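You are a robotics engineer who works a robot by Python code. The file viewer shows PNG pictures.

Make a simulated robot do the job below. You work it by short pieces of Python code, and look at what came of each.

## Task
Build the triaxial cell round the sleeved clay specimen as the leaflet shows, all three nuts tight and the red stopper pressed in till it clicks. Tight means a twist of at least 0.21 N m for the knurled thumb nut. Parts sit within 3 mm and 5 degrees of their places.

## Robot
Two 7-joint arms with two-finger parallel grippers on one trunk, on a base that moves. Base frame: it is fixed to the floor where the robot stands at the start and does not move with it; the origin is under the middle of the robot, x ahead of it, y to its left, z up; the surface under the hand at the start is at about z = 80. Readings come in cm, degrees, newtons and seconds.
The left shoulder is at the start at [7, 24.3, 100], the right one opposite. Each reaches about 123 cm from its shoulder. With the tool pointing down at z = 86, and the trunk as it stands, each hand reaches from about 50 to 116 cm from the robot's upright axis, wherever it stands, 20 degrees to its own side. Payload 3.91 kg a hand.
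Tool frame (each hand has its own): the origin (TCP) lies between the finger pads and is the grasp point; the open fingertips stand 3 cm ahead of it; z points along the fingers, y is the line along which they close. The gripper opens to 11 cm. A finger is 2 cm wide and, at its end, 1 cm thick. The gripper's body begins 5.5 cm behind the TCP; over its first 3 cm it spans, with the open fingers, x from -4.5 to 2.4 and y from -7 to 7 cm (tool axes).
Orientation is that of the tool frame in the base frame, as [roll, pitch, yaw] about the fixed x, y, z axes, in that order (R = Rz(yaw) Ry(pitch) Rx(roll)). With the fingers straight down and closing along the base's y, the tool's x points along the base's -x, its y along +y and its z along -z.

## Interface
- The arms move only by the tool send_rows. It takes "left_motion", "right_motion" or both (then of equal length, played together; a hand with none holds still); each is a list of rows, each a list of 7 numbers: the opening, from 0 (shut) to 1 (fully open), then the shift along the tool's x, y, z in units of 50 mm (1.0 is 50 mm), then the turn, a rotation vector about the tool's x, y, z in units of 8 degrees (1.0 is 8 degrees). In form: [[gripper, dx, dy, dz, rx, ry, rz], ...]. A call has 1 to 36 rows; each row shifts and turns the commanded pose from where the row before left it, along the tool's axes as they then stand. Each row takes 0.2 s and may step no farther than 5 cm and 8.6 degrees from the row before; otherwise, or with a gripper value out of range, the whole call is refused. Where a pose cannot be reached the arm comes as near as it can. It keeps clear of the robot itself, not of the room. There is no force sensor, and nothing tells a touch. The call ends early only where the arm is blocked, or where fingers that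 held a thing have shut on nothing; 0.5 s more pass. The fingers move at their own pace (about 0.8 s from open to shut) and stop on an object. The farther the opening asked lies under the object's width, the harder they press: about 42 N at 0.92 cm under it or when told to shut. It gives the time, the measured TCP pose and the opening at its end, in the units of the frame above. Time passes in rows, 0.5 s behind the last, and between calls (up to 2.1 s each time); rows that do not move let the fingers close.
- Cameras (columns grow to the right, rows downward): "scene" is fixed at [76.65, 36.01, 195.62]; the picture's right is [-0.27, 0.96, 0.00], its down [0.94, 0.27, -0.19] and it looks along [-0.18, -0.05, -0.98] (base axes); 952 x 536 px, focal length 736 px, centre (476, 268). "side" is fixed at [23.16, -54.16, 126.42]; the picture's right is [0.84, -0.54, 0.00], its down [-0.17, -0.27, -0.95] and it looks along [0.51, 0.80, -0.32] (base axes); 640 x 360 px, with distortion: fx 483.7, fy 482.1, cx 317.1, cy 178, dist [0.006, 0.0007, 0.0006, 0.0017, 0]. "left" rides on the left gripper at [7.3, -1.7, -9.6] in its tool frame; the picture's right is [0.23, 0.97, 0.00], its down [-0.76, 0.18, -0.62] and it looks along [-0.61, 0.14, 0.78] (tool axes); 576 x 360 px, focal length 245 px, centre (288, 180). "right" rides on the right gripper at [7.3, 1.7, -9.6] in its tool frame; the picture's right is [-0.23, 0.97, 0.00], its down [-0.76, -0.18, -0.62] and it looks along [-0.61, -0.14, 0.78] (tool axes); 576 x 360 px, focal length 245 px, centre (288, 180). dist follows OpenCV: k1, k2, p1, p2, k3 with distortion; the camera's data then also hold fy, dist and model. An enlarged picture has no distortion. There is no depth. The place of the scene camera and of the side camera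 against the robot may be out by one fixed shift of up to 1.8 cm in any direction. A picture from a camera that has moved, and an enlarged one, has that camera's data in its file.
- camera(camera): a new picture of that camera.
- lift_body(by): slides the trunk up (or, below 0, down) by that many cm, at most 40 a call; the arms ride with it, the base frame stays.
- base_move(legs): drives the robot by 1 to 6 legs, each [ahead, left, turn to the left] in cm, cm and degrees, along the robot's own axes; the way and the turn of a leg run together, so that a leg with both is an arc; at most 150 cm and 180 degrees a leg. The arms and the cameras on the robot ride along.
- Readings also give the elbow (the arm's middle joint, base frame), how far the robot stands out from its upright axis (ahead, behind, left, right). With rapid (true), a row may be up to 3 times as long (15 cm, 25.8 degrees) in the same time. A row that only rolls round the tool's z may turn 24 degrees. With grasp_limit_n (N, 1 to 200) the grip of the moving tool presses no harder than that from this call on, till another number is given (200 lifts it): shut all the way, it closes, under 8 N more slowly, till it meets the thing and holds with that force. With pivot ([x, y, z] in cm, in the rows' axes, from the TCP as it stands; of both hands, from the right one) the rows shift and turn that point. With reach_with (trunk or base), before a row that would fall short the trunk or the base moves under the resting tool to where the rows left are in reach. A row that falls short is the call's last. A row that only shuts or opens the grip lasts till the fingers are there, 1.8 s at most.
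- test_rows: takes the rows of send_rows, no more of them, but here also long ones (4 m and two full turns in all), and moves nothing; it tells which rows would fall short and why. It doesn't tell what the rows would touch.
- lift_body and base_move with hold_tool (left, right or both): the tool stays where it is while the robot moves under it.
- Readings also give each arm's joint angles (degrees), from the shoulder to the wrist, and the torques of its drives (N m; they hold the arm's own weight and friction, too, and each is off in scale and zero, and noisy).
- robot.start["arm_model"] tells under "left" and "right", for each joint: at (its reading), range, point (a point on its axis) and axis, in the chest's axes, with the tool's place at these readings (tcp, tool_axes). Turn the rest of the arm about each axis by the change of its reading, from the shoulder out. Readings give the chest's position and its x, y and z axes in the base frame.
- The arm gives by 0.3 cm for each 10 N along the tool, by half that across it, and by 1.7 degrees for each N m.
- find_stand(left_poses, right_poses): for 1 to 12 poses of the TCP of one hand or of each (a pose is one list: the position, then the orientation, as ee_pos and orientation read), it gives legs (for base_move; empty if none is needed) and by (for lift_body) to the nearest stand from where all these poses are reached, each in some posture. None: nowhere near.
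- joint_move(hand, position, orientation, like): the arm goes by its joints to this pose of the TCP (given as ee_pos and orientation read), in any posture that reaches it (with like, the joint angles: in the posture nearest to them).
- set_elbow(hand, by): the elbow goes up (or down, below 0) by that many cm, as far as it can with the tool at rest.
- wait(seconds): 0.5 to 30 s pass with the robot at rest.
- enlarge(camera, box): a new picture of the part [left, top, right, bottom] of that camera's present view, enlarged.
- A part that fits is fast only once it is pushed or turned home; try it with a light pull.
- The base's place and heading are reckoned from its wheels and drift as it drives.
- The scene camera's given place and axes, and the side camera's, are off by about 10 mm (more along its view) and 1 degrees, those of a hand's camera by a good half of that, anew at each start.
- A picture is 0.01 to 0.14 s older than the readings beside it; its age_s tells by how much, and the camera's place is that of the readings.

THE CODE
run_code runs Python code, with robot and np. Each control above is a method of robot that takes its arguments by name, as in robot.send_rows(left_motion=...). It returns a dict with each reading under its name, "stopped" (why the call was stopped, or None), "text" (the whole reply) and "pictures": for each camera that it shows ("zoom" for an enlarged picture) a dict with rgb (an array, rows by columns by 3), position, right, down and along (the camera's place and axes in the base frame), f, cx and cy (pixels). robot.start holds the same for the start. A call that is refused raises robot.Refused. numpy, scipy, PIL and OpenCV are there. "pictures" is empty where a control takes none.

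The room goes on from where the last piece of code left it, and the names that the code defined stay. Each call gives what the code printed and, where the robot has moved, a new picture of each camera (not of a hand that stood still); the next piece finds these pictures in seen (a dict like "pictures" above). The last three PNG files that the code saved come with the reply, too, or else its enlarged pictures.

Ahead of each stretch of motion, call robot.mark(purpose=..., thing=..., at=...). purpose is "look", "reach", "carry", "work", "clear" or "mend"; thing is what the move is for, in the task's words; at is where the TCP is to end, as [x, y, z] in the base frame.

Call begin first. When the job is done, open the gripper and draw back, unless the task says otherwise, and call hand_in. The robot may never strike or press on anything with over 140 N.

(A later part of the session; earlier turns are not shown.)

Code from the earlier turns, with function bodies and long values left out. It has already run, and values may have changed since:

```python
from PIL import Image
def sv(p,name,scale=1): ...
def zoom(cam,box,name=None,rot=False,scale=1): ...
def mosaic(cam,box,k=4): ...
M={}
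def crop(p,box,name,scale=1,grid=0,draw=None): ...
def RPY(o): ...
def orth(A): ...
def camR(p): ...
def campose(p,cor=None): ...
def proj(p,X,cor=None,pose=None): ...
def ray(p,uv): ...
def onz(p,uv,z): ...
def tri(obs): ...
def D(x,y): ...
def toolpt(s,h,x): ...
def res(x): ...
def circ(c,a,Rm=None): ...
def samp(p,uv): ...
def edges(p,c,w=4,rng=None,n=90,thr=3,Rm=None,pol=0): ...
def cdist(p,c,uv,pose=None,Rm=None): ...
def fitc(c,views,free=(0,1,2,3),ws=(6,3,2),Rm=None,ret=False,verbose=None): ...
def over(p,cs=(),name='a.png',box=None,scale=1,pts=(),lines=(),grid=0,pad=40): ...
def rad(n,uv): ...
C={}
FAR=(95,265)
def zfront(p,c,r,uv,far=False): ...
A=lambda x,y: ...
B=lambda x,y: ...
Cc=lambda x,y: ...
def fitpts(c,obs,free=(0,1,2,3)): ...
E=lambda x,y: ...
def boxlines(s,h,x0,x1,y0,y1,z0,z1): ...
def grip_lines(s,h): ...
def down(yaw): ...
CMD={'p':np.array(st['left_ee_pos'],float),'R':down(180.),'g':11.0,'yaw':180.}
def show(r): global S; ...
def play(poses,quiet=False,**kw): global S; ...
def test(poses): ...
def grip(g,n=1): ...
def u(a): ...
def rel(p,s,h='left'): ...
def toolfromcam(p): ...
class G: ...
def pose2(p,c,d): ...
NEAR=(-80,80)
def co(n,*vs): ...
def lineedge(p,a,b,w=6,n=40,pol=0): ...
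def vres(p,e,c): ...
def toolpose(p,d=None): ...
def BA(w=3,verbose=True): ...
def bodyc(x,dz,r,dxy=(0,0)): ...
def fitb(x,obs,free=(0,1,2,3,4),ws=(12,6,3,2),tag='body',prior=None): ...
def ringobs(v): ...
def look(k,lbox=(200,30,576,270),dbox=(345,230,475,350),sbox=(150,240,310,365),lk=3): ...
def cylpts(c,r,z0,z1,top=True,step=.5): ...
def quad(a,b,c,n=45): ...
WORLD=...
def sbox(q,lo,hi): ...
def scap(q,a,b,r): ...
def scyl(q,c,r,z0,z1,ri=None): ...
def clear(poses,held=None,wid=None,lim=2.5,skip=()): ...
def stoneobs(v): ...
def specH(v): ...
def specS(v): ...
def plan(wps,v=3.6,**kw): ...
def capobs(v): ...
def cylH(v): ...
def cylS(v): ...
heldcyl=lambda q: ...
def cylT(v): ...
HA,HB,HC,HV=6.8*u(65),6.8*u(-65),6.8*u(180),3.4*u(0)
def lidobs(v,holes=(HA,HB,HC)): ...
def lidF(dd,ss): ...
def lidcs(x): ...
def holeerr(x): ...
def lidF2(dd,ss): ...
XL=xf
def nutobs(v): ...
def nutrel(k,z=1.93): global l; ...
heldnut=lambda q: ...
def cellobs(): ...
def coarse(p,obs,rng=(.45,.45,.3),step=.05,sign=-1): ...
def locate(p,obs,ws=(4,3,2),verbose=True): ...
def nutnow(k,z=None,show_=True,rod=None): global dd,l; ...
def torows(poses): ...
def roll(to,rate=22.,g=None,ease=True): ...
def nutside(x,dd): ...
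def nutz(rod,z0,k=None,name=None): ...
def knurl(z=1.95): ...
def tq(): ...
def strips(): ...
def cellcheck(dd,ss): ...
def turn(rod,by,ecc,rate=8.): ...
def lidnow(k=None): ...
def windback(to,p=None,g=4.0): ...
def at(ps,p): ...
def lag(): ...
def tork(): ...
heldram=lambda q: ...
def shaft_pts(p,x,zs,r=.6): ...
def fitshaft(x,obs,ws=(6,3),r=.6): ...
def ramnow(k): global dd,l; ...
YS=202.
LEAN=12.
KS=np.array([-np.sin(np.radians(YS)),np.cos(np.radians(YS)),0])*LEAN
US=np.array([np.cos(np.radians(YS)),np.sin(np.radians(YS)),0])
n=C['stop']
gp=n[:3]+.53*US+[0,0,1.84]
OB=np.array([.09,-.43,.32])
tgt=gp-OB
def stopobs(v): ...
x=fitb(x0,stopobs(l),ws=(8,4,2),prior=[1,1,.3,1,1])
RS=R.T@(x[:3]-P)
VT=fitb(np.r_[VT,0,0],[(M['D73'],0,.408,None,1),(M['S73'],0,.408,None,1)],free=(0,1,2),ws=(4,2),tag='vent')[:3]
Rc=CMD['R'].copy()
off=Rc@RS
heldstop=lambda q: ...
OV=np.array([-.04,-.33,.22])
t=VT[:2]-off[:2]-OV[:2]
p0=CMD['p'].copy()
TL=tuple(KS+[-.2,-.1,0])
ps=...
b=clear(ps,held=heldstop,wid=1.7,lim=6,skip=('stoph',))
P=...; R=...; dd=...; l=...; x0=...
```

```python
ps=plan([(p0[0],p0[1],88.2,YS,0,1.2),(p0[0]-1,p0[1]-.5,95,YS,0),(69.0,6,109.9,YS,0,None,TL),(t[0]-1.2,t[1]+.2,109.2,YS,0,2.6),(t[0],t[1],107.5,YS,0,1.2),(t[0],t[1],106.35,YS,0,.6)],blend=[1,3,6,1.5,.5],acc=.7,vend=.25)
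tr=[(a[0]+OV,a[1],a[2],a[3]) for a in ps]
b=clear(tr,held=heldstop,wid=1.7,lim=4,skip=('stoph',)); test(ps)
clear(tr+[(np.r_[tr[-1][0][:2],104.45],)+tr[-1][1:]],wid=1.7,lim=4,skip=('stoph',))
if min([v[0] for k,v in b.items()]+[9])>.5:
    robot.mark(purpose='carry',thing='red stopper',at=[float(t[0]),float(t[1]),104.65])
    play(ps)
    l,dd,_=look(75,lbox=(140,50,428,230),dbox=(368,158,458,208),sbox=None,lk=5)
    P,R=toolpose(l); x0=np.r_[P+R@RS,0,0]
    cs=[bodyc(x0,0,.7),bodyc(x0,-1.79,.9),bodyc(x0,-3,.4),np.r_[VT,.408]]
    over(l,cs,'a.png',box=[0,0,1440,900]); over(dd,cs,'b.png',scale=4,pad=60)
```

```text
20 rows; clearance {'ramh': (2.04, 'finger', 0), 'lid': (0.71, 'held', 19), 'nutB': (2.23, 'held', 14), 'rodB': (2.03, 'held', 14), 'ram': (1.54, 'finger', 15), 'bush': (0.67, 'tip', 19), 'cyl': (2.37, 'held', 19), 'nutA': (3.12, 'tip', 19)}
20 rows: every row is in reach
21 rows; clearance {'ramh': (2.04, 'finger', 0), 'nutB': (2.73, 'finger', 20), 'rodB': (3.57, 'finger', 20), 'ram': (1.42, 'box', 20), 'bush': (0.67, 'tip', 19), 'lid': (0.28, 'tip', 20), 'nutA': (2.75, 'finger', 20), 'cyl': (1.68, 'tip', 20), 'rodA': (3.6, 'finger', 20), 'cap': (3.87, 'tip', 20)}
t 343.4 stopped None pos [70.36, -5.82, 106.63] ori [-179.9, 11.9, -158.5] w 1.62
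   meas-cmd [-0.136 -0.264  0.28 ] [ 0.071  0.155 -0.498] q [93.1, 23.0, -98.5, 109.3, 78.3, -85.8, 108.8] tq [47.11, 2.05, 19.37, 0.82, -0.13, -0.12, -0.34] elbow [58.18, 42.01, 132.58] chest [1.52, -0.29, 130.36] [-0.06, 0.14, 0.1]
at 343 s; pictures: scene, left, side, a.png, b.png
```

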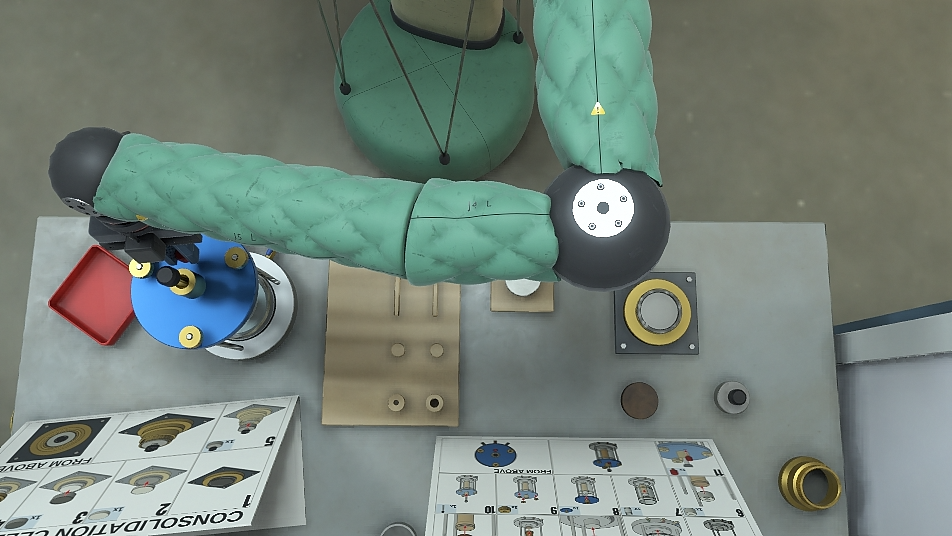

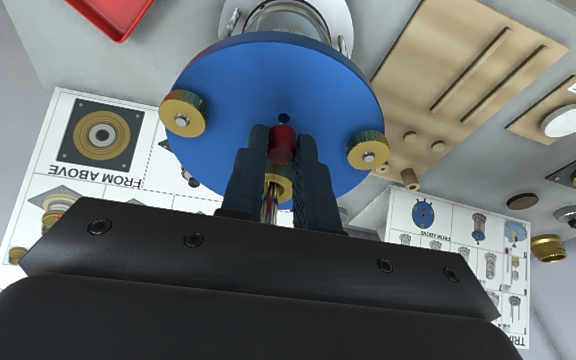

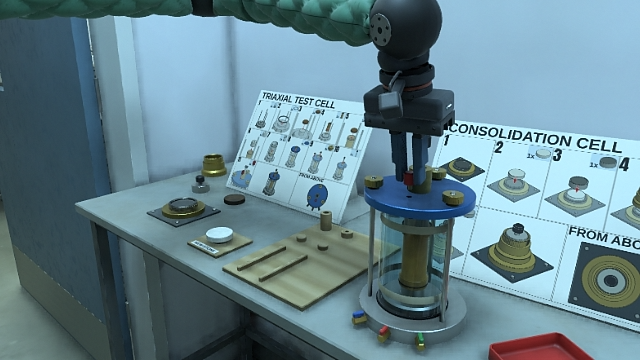

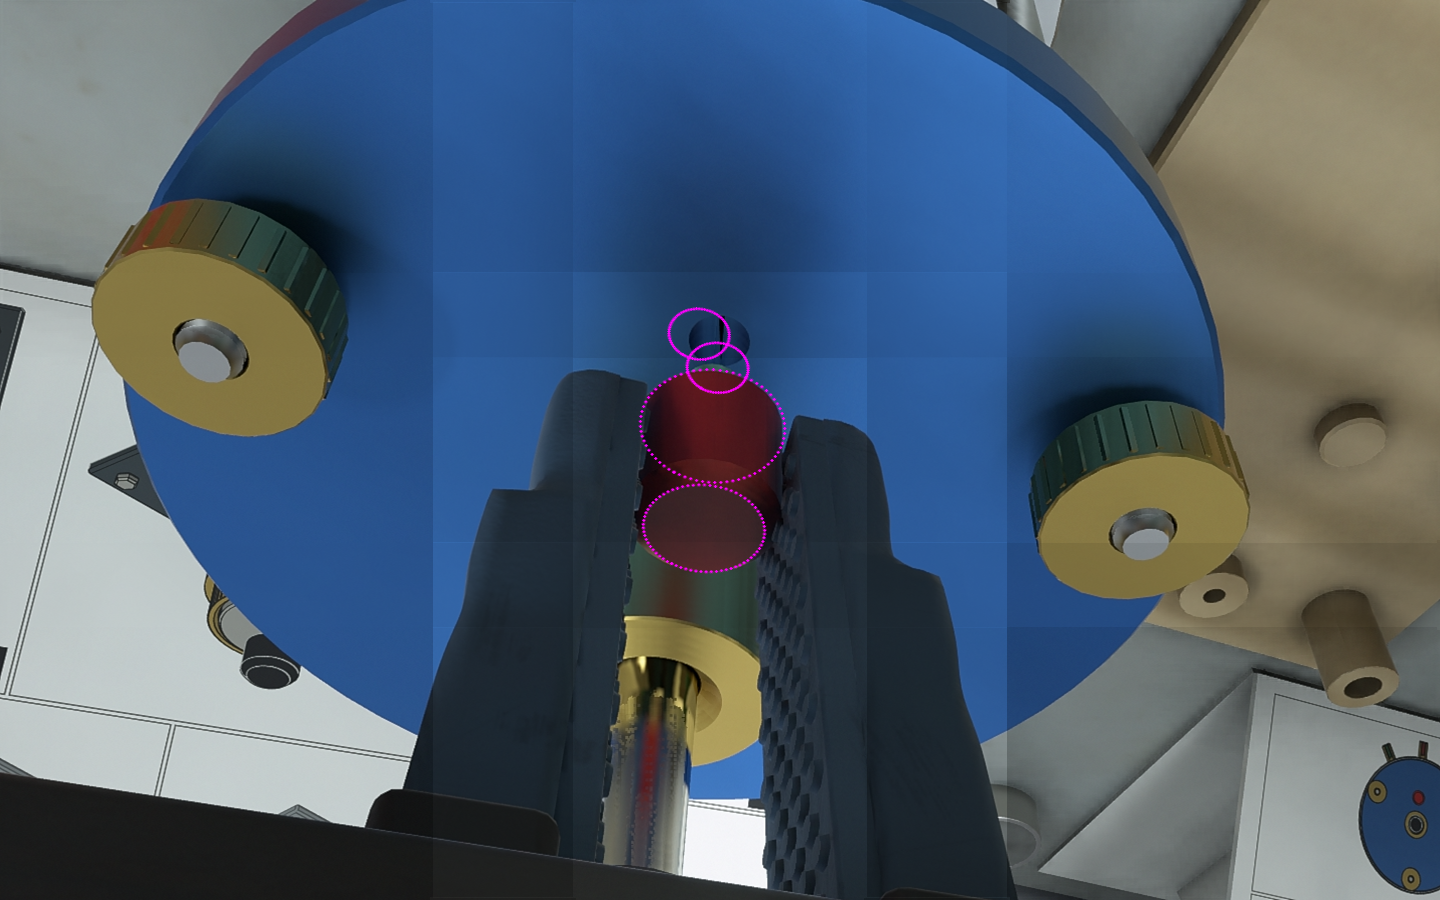

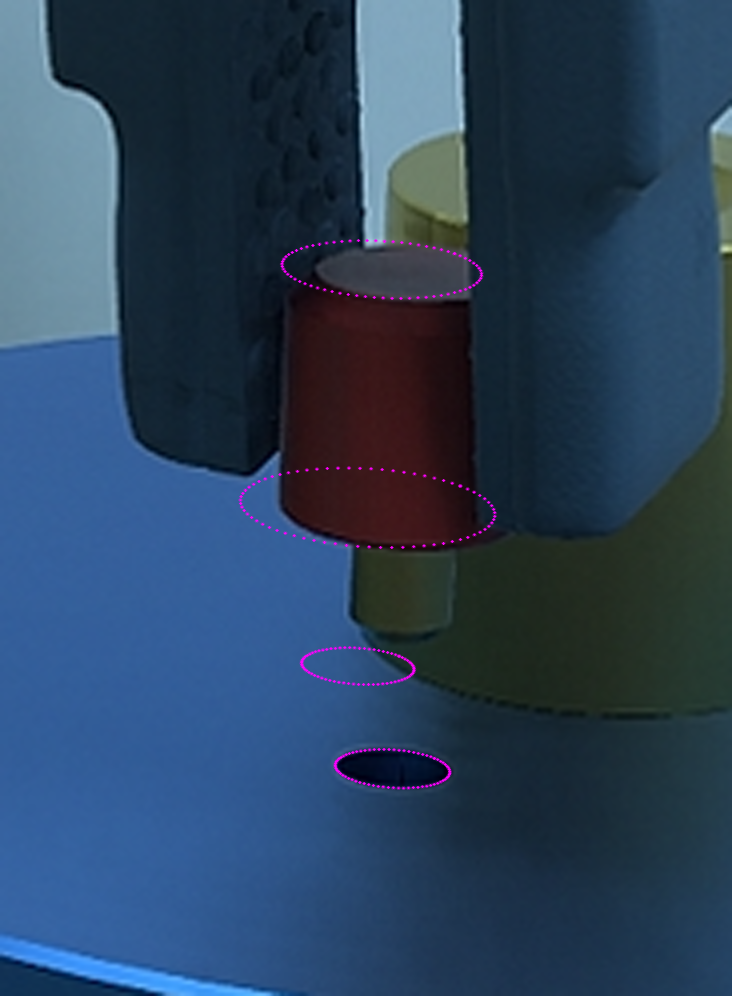

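```python
def ventobs(): return [(np.r_[VT,.408],(-120,120),1),(np.r_[C['rodA'][:2],102.67,1.373],FAR,0),(np.r_[C['rodB'][:2],102.67,1.373],FAR,0),(C['rodA'],None,0),(C['rodB'],None,0)]
P,R=locate(l,ventobs()); x0=np.r_[P+R@RS,0,0]; print(x0[:3]-VT)
xh=fitb(x0,stopobs(l),ws=(6,3,2),prior=[1,1,.1,2,2],tag='hand')
xs=fitb(xh,stopobs(l)+[(dd,0,.7,(-200,20),0),(dd,-1.79,.9,(-85,50),0),(dd,-2.7,.36,(-80,80),0)],ws=(6,3,2),prior=[1,1,.3,2,2],tag='both')
xd=fitb(xh,[(dd,0,.7,(-200,20),0),(dd,-1.79,.9,(-85,50),0),(dd,-2.7,.36,(-80,80),0)],ws=(6,3,2),prior=[.1,.1,.3,1,1],tag='side')
for x in (xh,xs,xd): print('tip-vent',bodyc(x,-2.8,.3)[0][:3]-VT)
cs=[bodyc(xs,0,.7),bodyc(xs,-1.79,.9),bodyc(xs,-2.7,.36),bodyc(xs,-2.8,.26)]+[o[0] for o in ventobs()]
over(l,cs,'a.png',box=[0,150,1440,700]); over(dd,cs[:5]+[np.r_[VT+[0,0,1.1],.408]],'b.png',scale=5,pad=30)
over(l,[],'c.png',box=[600,290,820,600],scale=3)
```

```text
d [ 0.055 -0.277 -0.017 -0.004 -0.121  0.026] [(58, 0.27), (58, 0.86), (60, 0.8), (60, 0.27), (60, 0.7)] 
 tool [ 70.337  -5.933 106.609] [-179.954   12.058 -158.579] tool-cmd [-0.159 -0.376  0.259] [ 0.179  0.028 -0.565]
[-0.115 -0.051  3.757]
hand [ 70.727  -5.749 104.807  -0.555  -1.243] [(59, 0.23), (60, 0.24), (51, 0.25)]
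both [ 70.686  -5.774 104.863  -0.401  -1.428] [(59, 0.3), (60, 0.22), (50, 0.21), (60, 0.47), (60, 0.28), (33, 0.7)]
side [ 70.782  -5.695 104.823  -0.91   -1.785] [(60, 0.24), (60, 0.22), (41, 0.8)]
tip-vent [-0.054 -0.08   0.962]
tip-vent [-0.087 -0.097  1.018]
tip-vent [ 0.027 -0.043  0.979]
at 343 s; pictures: a.png, b.png, c.png
```

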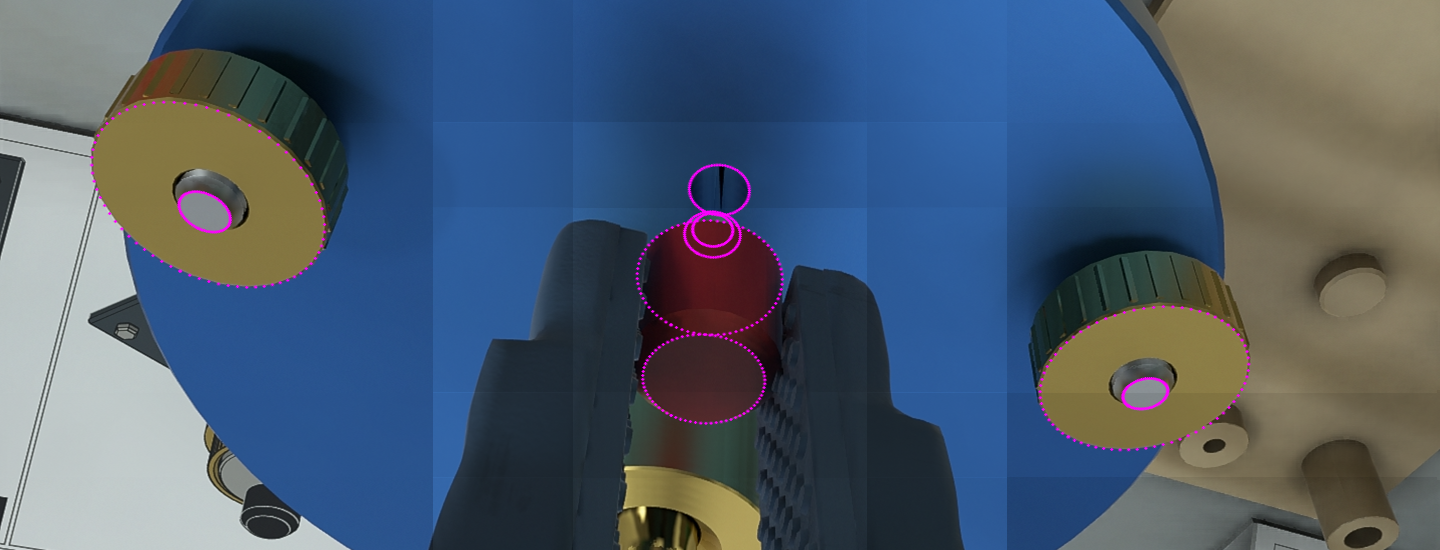

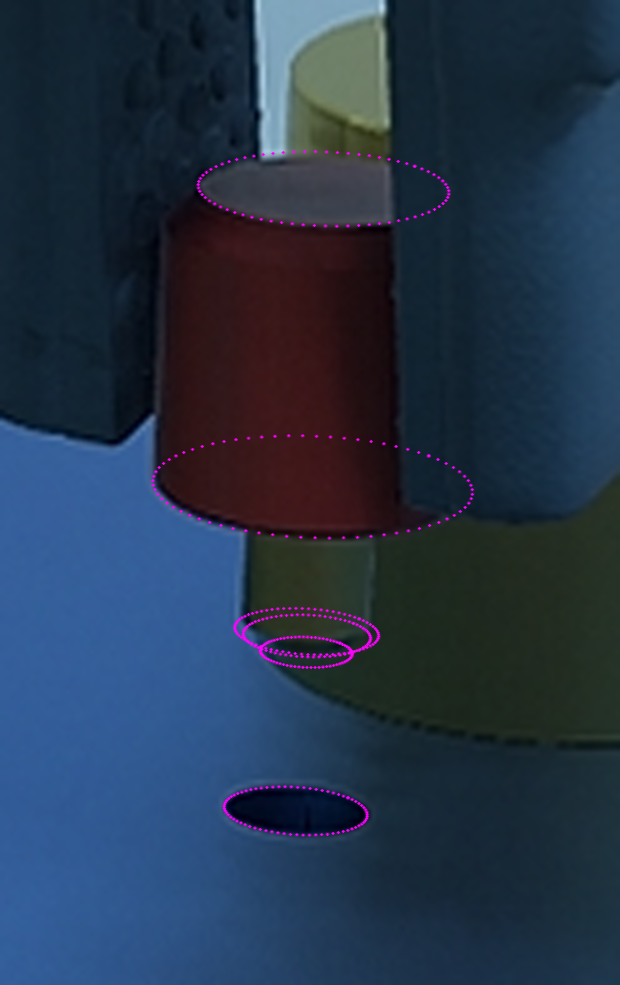

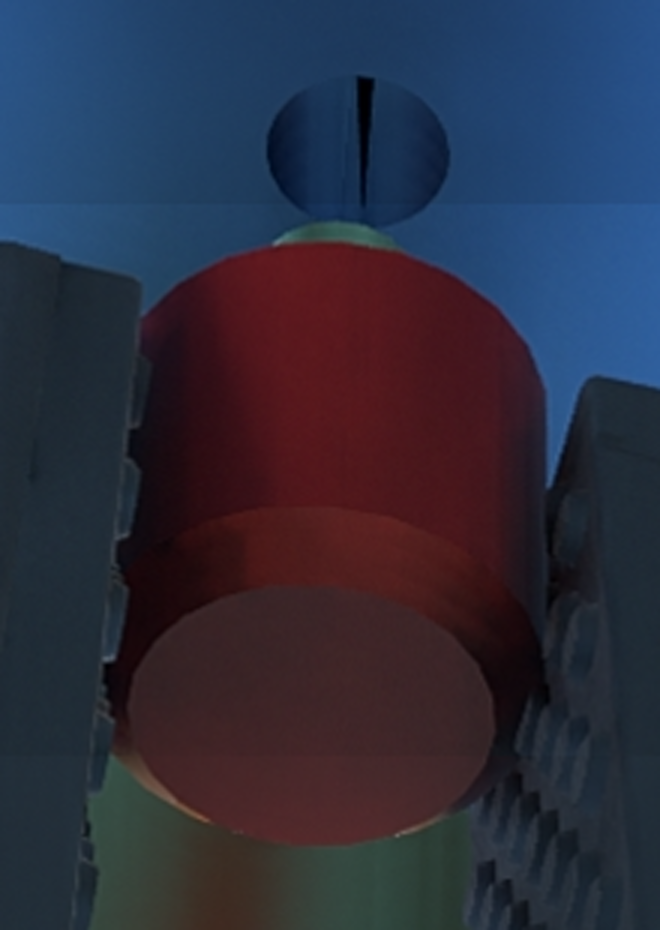

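```python
t=CMD['p'][:2]+[.12,.02]; TL=tuple(np.array(TL)+[.6,1.15,0])
play(plan([(t[0],t[1],105.55,YS,0,.3,TL),(t[0],t[1],104.92,YS,0,.25)],blend=.1,v0=.2,vend=.15))
def stopnow(k):
    global l,dd
    l,dd,_=look(k,lbox=(140,60,428,240),dbox=(368,158,458,208),sbox=None,lk=5)
    P,R=locate(l,ventobs()[1:]); x0=np.r_[P+R@RS,0,0]
    x0[:3]+=coarse(l,[(bodyc(x0,0,.7)[0],),(bodyc(x0,-1.79,.9)[0],(-60,60))],rng=(.1,.1,.4),step=.04,sign=1)
    xh=fitb(x0,stopobs(l),ws=(6,3,2),prior=[1,1,.1,2,2],tag='hand'); print('in tool',R.T@(xh[:3]-P),'top-vent',xh[:3]-VT)
    xd=fitb(np.r_[VT[:2],xh[2],0,0],[(dd,0,.7,(-200,20),0),(dd,-1.79,.9,(-85,50),0)],ws=(10,5,2),prior=[.05,.05,.3,1,1],tag='side'); print('top-vent',xd[:3]-VT)
    cs=[bodyc(xh,0,.7),bodyc(xh,-1.79,.9)]+[o[0] for o in ventobs()[1:]]
    over(l,cs,'a.png',box=[0,150,1440,800]); uv=proj(dd,VT); over(dd,[np.r_[VT,.9]],'b.png',scale=6,box=[uv[0]-90,uv[1]-120,uv[0]+100,uv[1]+30])
    return xh,xd
xh,xd=stopnow(76)
```

```text
t 344.9 stopped None pos [70.44, -5.8, 105.16] ori [179.2, 11.5, -158.7] w 1.62
   meas-cmd [-0.176 -0.264  0.24 ] [ 0.143 -0.292 -0.619] q [92.1, 22.7, -99.0, 108.6, 77.8, -85.7, 108.5] tq [47.98, 1.22, 19.61, 0.97, -0.25, 0.03, -0.29] elbow [58.19, 41.96, 131.86] chest [1.53, -0.28, 130.36] [-0.06, 0.14, 0.1]
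d [-0.182 -0.008 -0.035  0.138 -0.525 -0.033] [(59, 0.46), (54, 0.6), (60, 0.27), (60, 0.71)] 
 tool [ 70.467  -5.893 105.102] [ 179.432   12.083 -158.766] tool-cmd [-0.148 -0.357  0.182] [ 0.146 -0.917 -0.731]
hand [ 70.845  -5.698 103.314   0.019  -0.92 ] [(57, 0.24), (60, 0.25), (51, 0.22)]
in tool [-0.039  0.027  1.838] top-vent [ 0.003 -0.002  2.268]
side [ 70.857  -5.695 103.351  -0.955  -0.327] [(60, 0.17), (60, 0.33)]
top-vent [0.015 0.001 2.305]
at 345 s; pictures: scene, left, side, a.png, b.png
```

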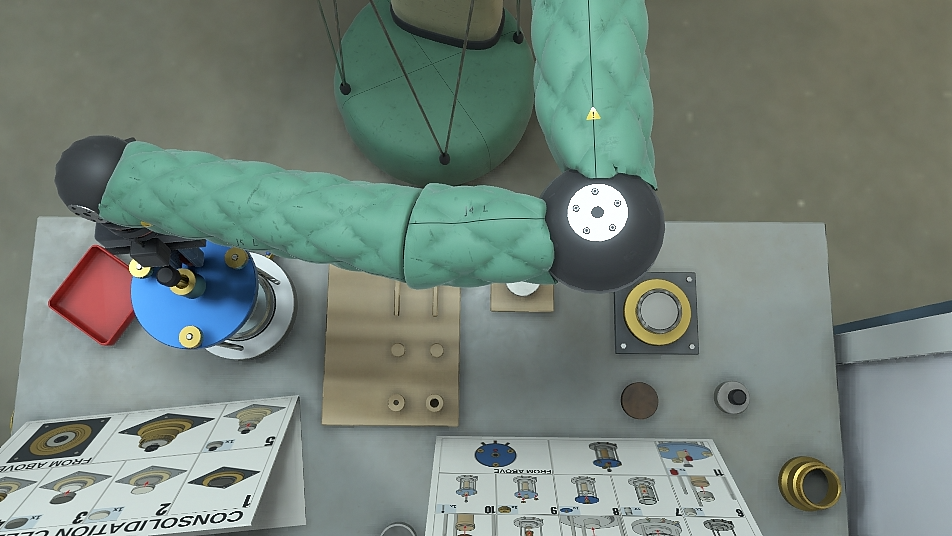

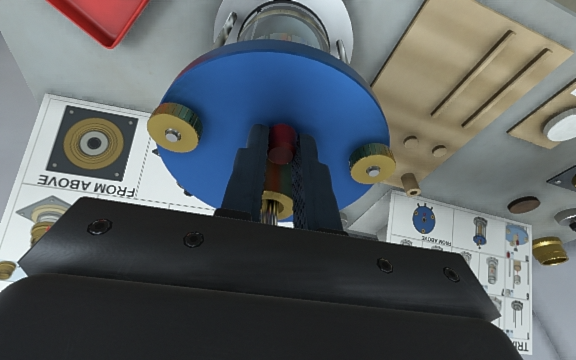

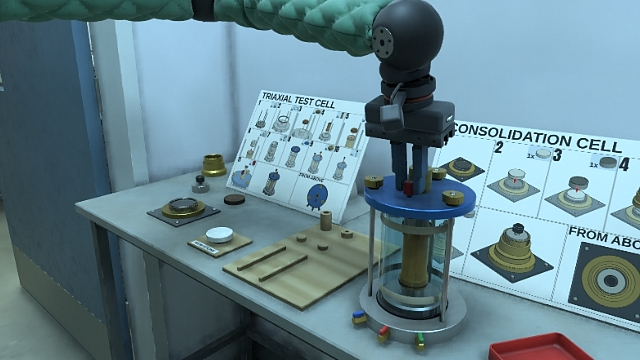

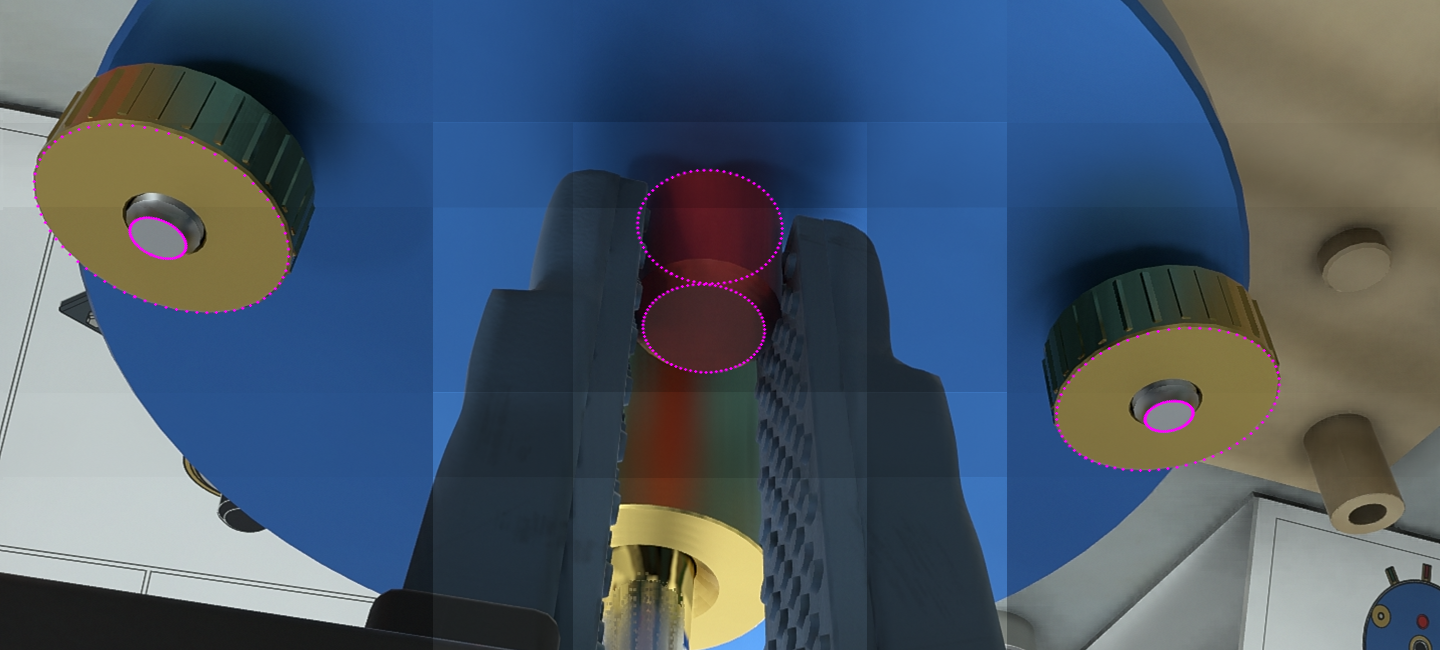

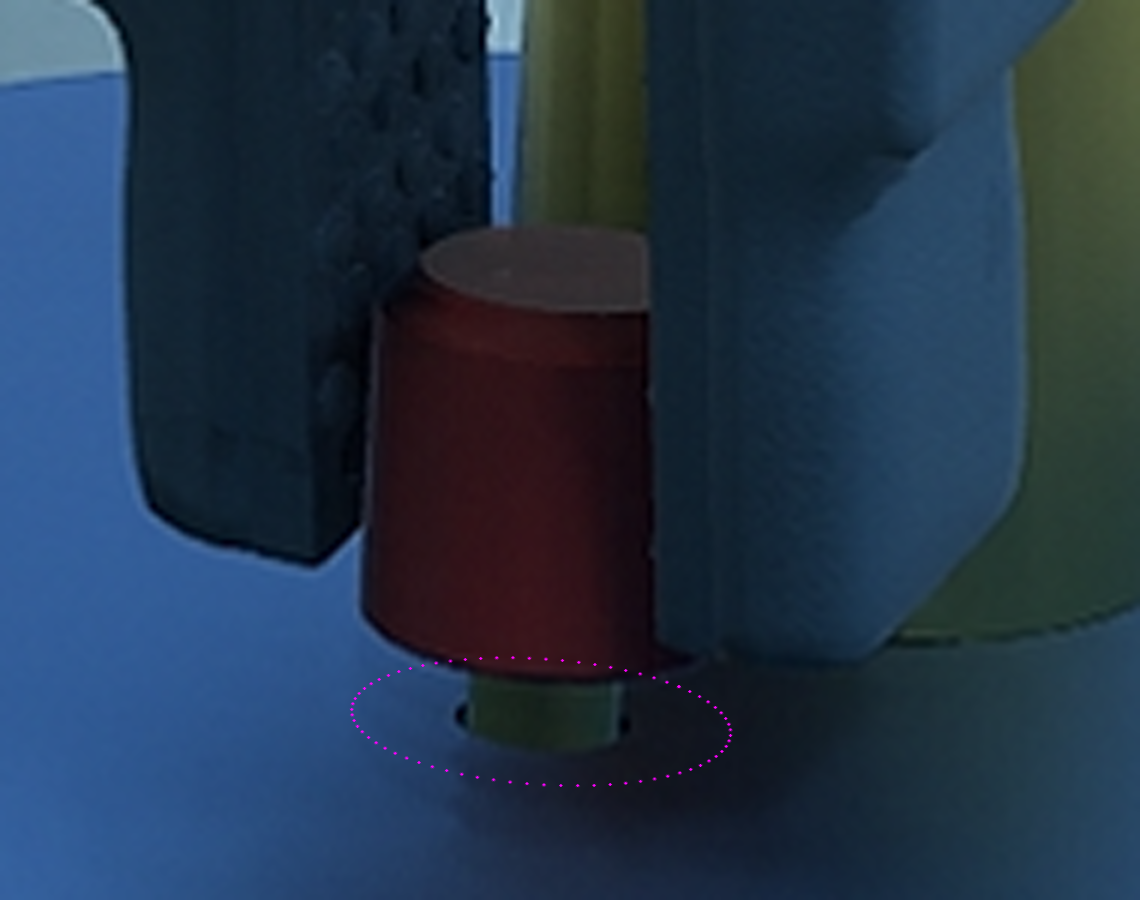

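```python
robot.mark(purpose='work',thing='red stopper',at=[70.47,-5.89,104.63])
play(plan([(t[0],t[1],103.75,YS,0,.25)],v0=.2,vend=.12))
xh,xd=stopnow(77)
```

```text
t 346.1 stopped None pos [70.47, -5.7, 104.58] ori [179.2, 11.5, -158.6] w 1.62
   meas-cmd [-0.146 -0.164  0.83 ] [ 0.143 -0.292 -0.519] q [91.7, 22.6, -99.1, 108.2, 77.5, -85.6, 108.3] tq [38.33, -0.48, 12.69, 0.95, 0.41, 0.77, -0.22] elbow [58.38, 41.56, 131.42] chest [1.36, -0.12, 130.42] [-0.06, 0.14, 0.1]
d [-0.018 -0.167 -0.124  0.121 -0.662 -0.101] [(58, 0.27), (57, 0.71), (60, 0.29), (60, 0.7)] 
 tool [ 70.511  -5.859 104.598] [ 179.319   12.091 -158.721] tool-cmd [-0.104 -0.322  0.848] [ 0.253 -0.884 -0.664]
hand [ 70.889  -5.662 102.809   0.458  -1.022] [(58, 0.28), (59, 0.21), (51, 0.27)]
in tool [-0.039  0.024  1.839] top-vent [0.047 0.035 1.763]
side [ 70.865  -5.684 102.865  -1.08   -0.465] [(60, 0.31), (57, 0.68)]
top-vent [0.023 0.012 1.819]
at 346 s; pictures: scene, left, side, a.png, b.png
```

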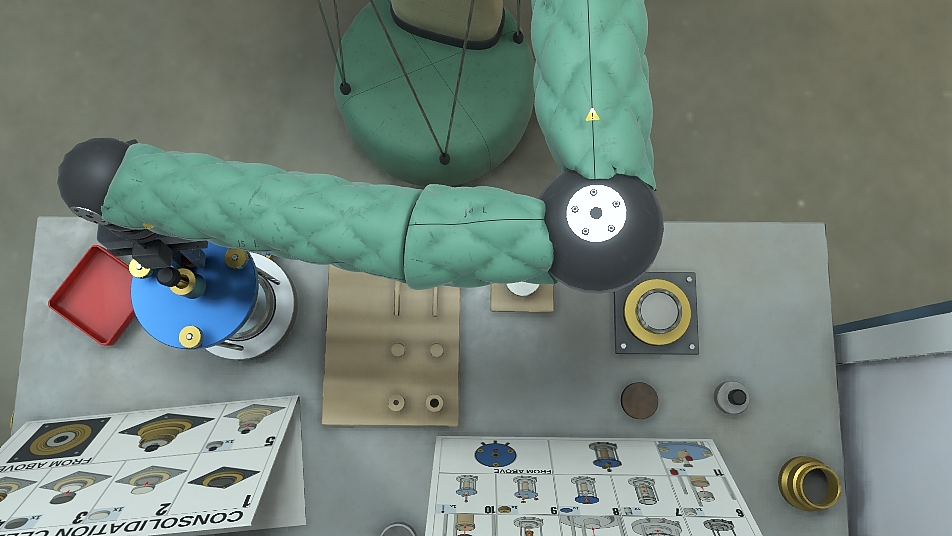

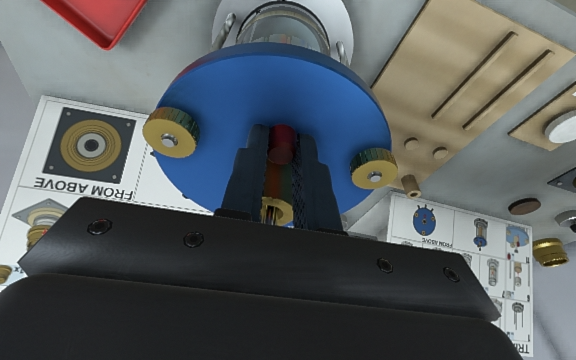

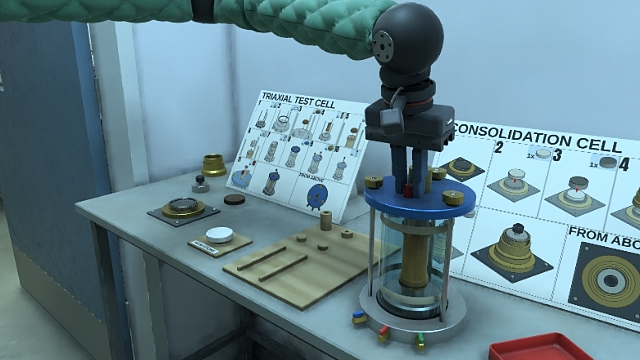

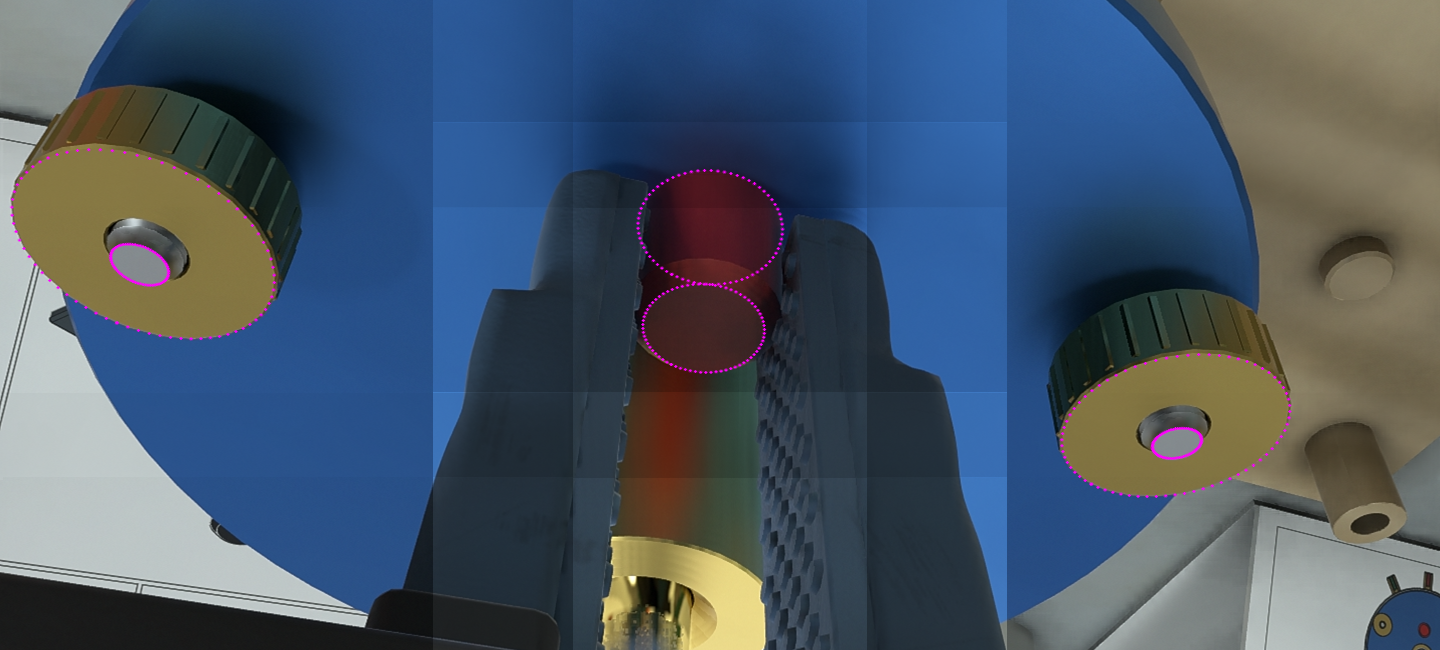

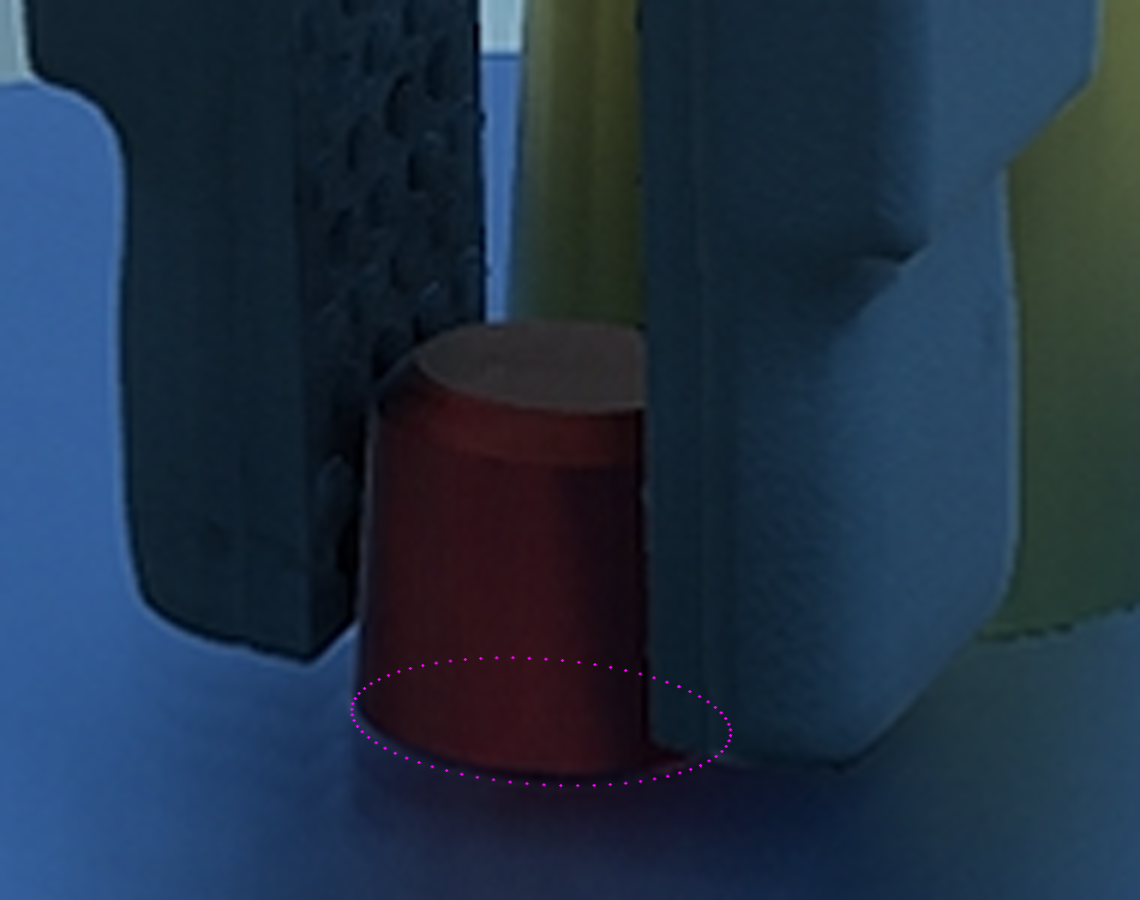

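```python
def sidetop():
    d=mosaic('side',(368,158,458,208),5)
    x=fitb(np.r_[VT[:2]+[.02,.01],102.87,0,0],[(d,0,.7,(-200,20),0)],free=(2,),ws=(10,5,2),tag=None); print('top above lid %.3f'%(x[2]-VT[2])); uv=proj(d,VT).astype(int)
    return d['rgb'][uv[1]-110:uv[1]+25,uv[0]-55:uv[0]+55]
i0=sidetop()
play(plan([(t[0],t[1],103.3,YS,0,.25)],v0=.2,vend=.12)); i1=sidetop()
play(plan([(t[0],t[1],104.6,YS,0,.35)],v0=.25,vend=.08)); i2=sidetop()
Image.fromarray(np.concatenate([i0,i1,i2],1).astype(np.uint8)).resize((1485,608),Image.BICUBIC).save('c.png')
xh,xd=stopnow(78)
```

```text
top above lid 1.803
t 346.7 stopped None pos [70.47, -5.7, 104.58] ori [179.3, 11.4, -158.5] w 1.63
   meas-cmd [-0.146 -0.164  1.28 ] [ 0.015 -0.235 -0.439] q [91.5, 22.6, -99.1, 108.1, 77.4, -85.5, 108.3] tq [31.21, -2.66, 6.21, 0.98, 0.75, 1.11, -0.23] elbow [58.04, 41.42, 131.22] chest [1.24, -0.13, 130.41] [-0.06, 0.14, 0.1]
top above lid 1.803
t 347.7 stopped None pos [70.48, -5.7, 104.58] ori [179.0, 11.2, -158.5] w 1.63
   meas-cmd [-0.136 -0.164 -0.02 ] [ 0.215  0.06  -0.38 ] q [92.6, 22.6, -99.5, 108.5, 78.5, -85.3, 108.5] tq [51.08, 1.78, 22.61, 1.0, -0.56, -0.23, -0.41] elbow [58.18, 41.81, 131.61] chest [1.41, -0.27, 129.94] [-0.06, 0.14, 0.1]
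top above lid 1.806
d [-0.114 -0.175 -0.021  0.157 -0.662 -0.078] [(59, 0.47), (54, 0.61), (60, 0.29), (60, 0.62)] 
 tool [ 70.517  -5.861 104.596] [ 179.228   11.978 -158.744] tool-cmd [-0.099 -0.325 -0.004] [ 0.293 -0.746 -0.668]
hand [ 70.881  -5.67  102.821   0.597  -1.089] [(58, 0.23), (59, 0.21), (55, 0.24)]
in tool [-0.031  0.022  1.822] top-vent [0.038 0.027 1.776]
side [ 70.867  -5.685 102.866  -0.96   -0.514] [(60, 0.31), (60, 0.58)]
top-vent [0.024 0.011 1.82 ]
at 348 s; pictures: scene, side, c.png, a.png, b.png
```

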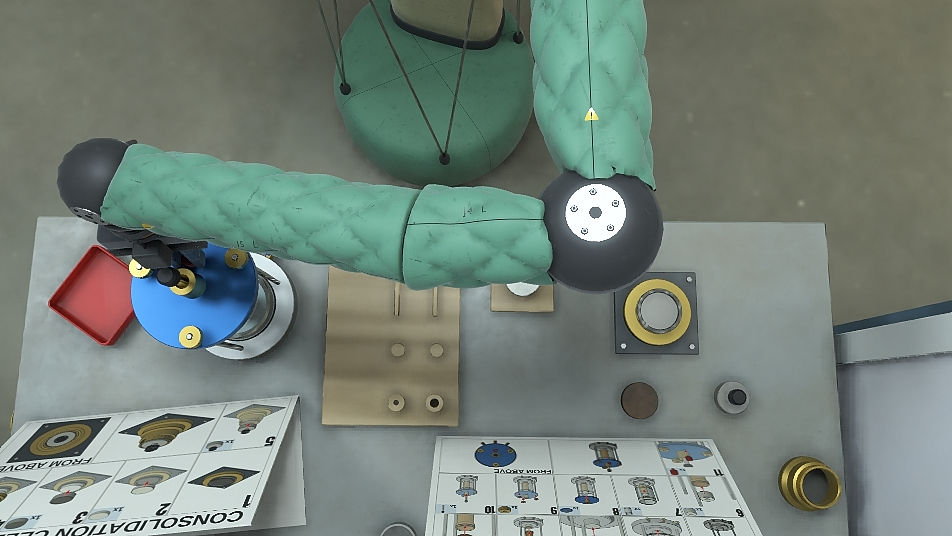

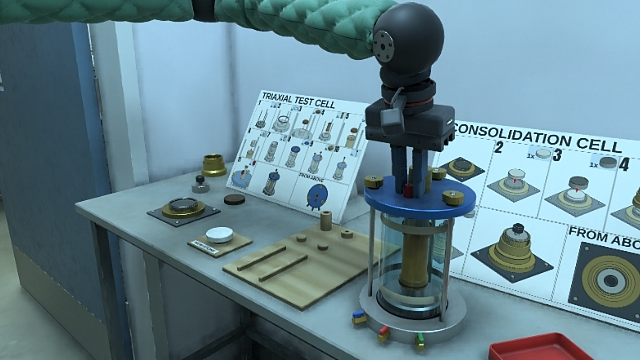

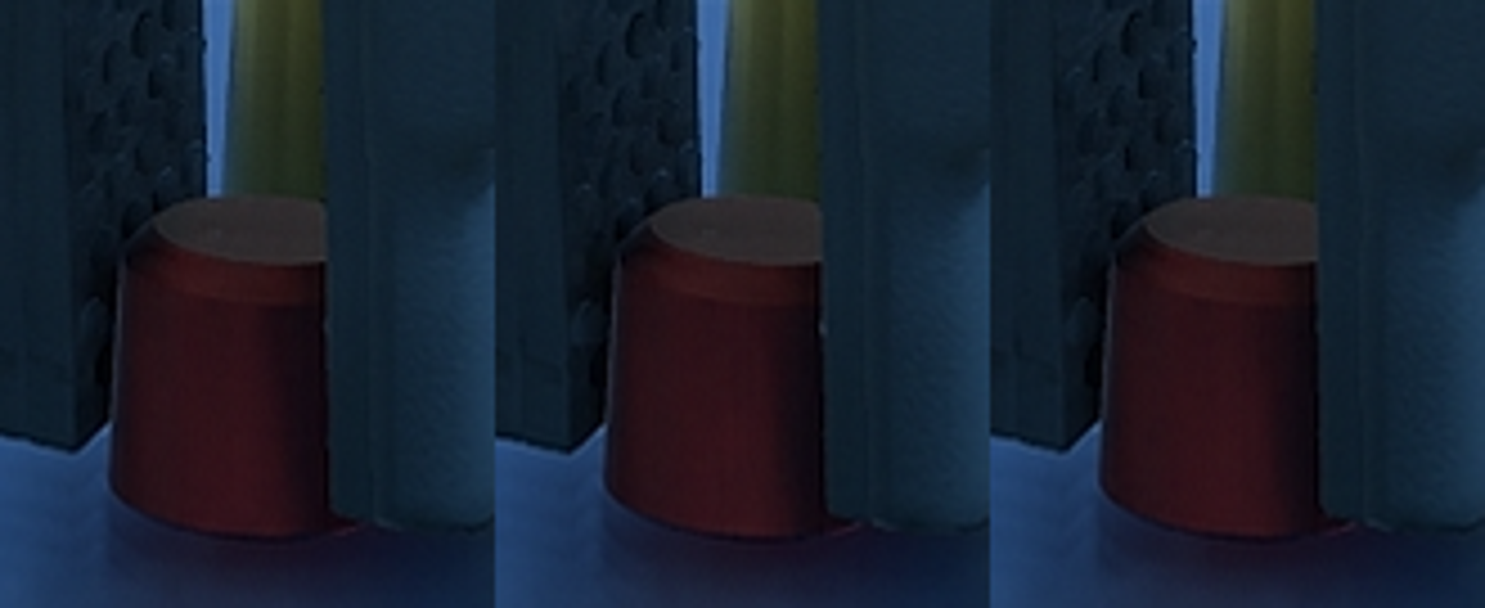

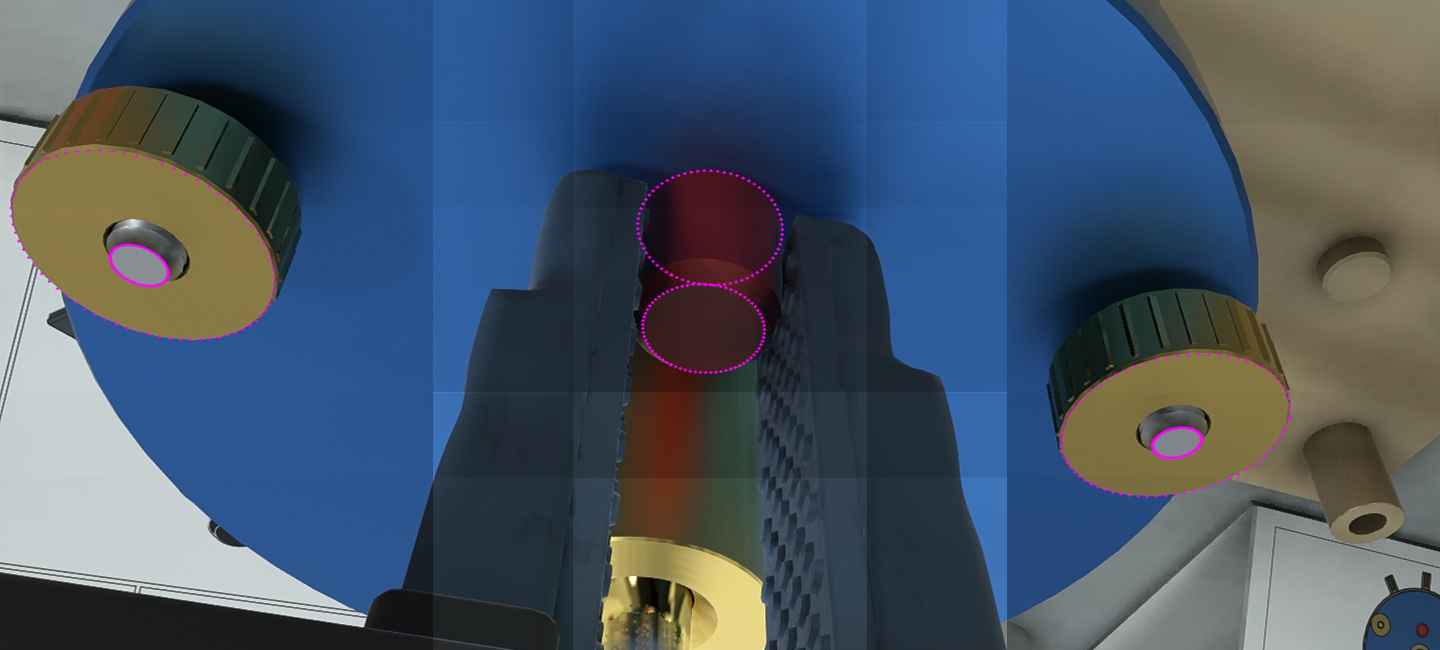

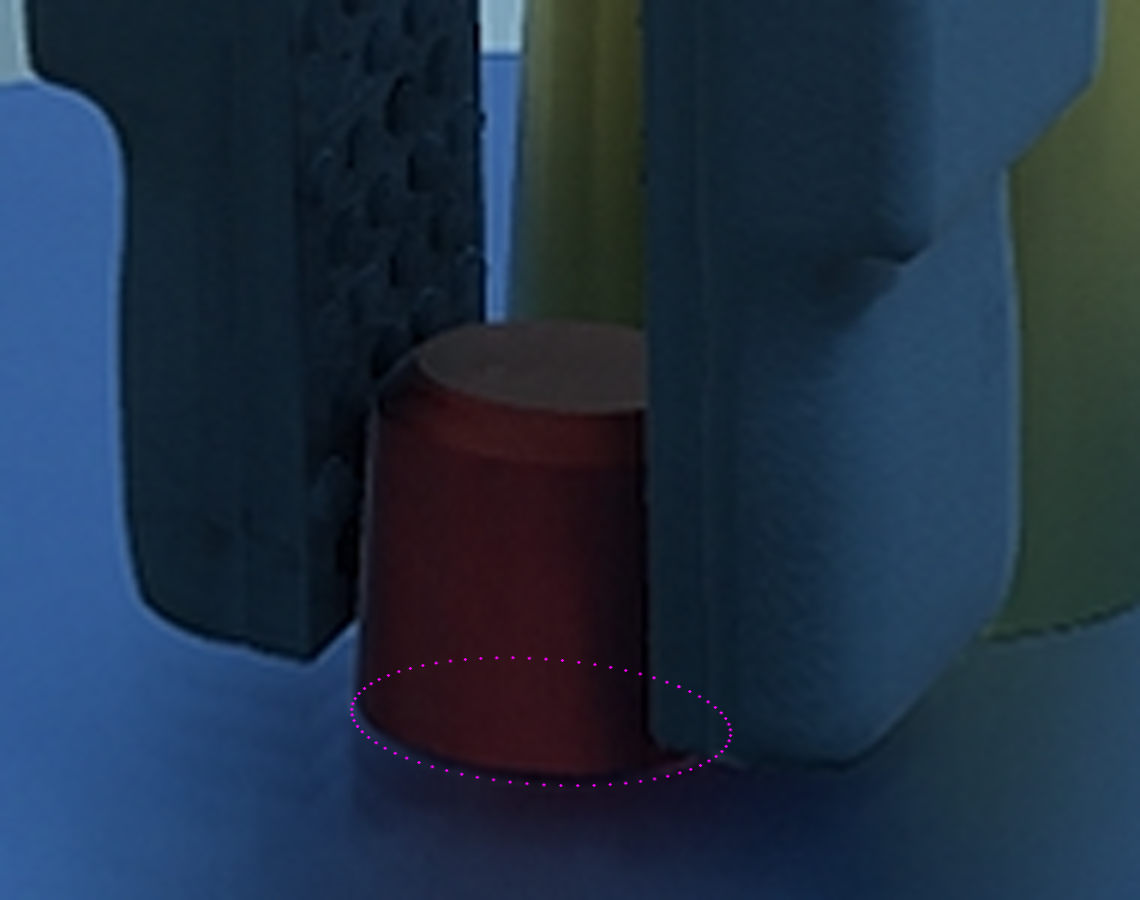

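```python
robot.mark(purpose='clear',thing='red stopper',at=[56.0,6.0,116.0])
pr=np.r_[t,104.37]
play([(pr,CMD['R'],0,YS),(pr,CMD['R'],0,YS),(pr,CMD['R'],3.0,YS)])
ps=plan([(t[0]-.6,t[1]-.25,108.6,YS,3.1,1.6),(t[0]-5,t[1]+.5,113,YS-5,6),(56,6,116,185,11,None,(0,0,0))],blend=[1.5,3],acc=.8)
b=clear(ps,lim=4); test(ps)
if min([v[0] for k,v in b.items() if k!='lid']+[9])>.3: play(ps)
_,dd,ss=look(79,lbox=None,dbox=(330,115,500,355),sbox=(100,215,310,365))
x=fitb(np.r_[VT[:2],102.85,0,0],[(dd,0,.7,None,0),(dd,-1.79,.9,(-80,80),0),(ss,0,.7,None,0),(ss,-1.79,.9,(-70,70),0)],ws=(4,2),tag='stopper'); print(x[:3]-VT)
xr=fitb(np.r_[74.0,-4.43,109.7,0,0],[(dd,-1.8,1.2,(-80,80),0),(dd,0,.9,None,0),(ss,0,.9,None,0)],free=(0,1,2),ws=(6,4,2),tag='ram knob')
for rod in ('rodA','rodB','rodC'): print(rod,nutz(rod,102.65))
print(fitc(C['plate'],[(ss,(-80,20),-1),(dd,NEAR,1)],free=(0,1),ws=(4,2))-C['plate'])
sv(dd,'a.png',1); sv(ss,'b.png',1); Image.fromarray(np.asarray(robot.start['pictures']['scene']['rgb']).astype(np.uint8)).save('c.png')
```

```text
t 348.9 stopped None pos [70.53, -5.73, 104.58] ori [179.0, 11.2, -158.5] w 3.06
   meas-cmd [-0.086 -0.194  0.21 ] [ 0.215  0.06  -0.38 ] q [92.6, 22.7, -99.4, 108.4, 78.5, -85.4, 108.4] tq [47.5, 0.66, 18.95, 0.89, -0.11, -0.29, -0.25] elbow [58.18, 41.81, 131.61] chest [1.37, -0.22, 129.9] [-0.06, 0.14, 0.1]
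11 rows; clearance {'rodA': (3.27, 'finger', 0), 'rodB': (2.77, 'finger', 0), 'cyl': (1.87, 'tip', 0), 'lid': (0.47, 'tip', 0), 'bush': (0.71, 'tip', 0), 'nutB': (1.95, 'tip', 0), 'nutA': (2.47, 'finger', 0), 'ram': (1.4, 'body', 0)}
11 rows: every row is in reach
t 351.7 stopped None pos [56.0, 6.01, 116.26] ori [179.8, -0.1, -175.5] w 11.02
   meas-cmd [0.   0.01 0.26] [ 0.191  0.116 -0.5  ] q [98.2, 39.5, -90.9, 129.3, 97.0, -89.5, 94.1] tq [39.26, -0.47, 16.33, -2.01, 0.06, -0.22, -0.24] elbow [50.54, 55.95, 135.97] chest [1.39, -0.1, 129.64] [-0.06, 0.14, 0.1]
stopper [ 70.839  -5.7   102.866  -0.507  -0.045] [(60, 0.22), (60, 0.3), (53, 0.15), (60, 0.22)]
[-0.003 -0.003  1.82 ]
ram knob [ 74.03   -4.411 109.662   0.      0.   ] [(51, 0.84), (57, 0.42), (60, 0.22)]
rodA 102.68208160901123
rodB 102.63433159662618
rodC 102.63981539351408
[-0.008 -0.002  0.     0.   ]
at 352 s; pictures: scene, left, side, a.png, b.png, c.png
```

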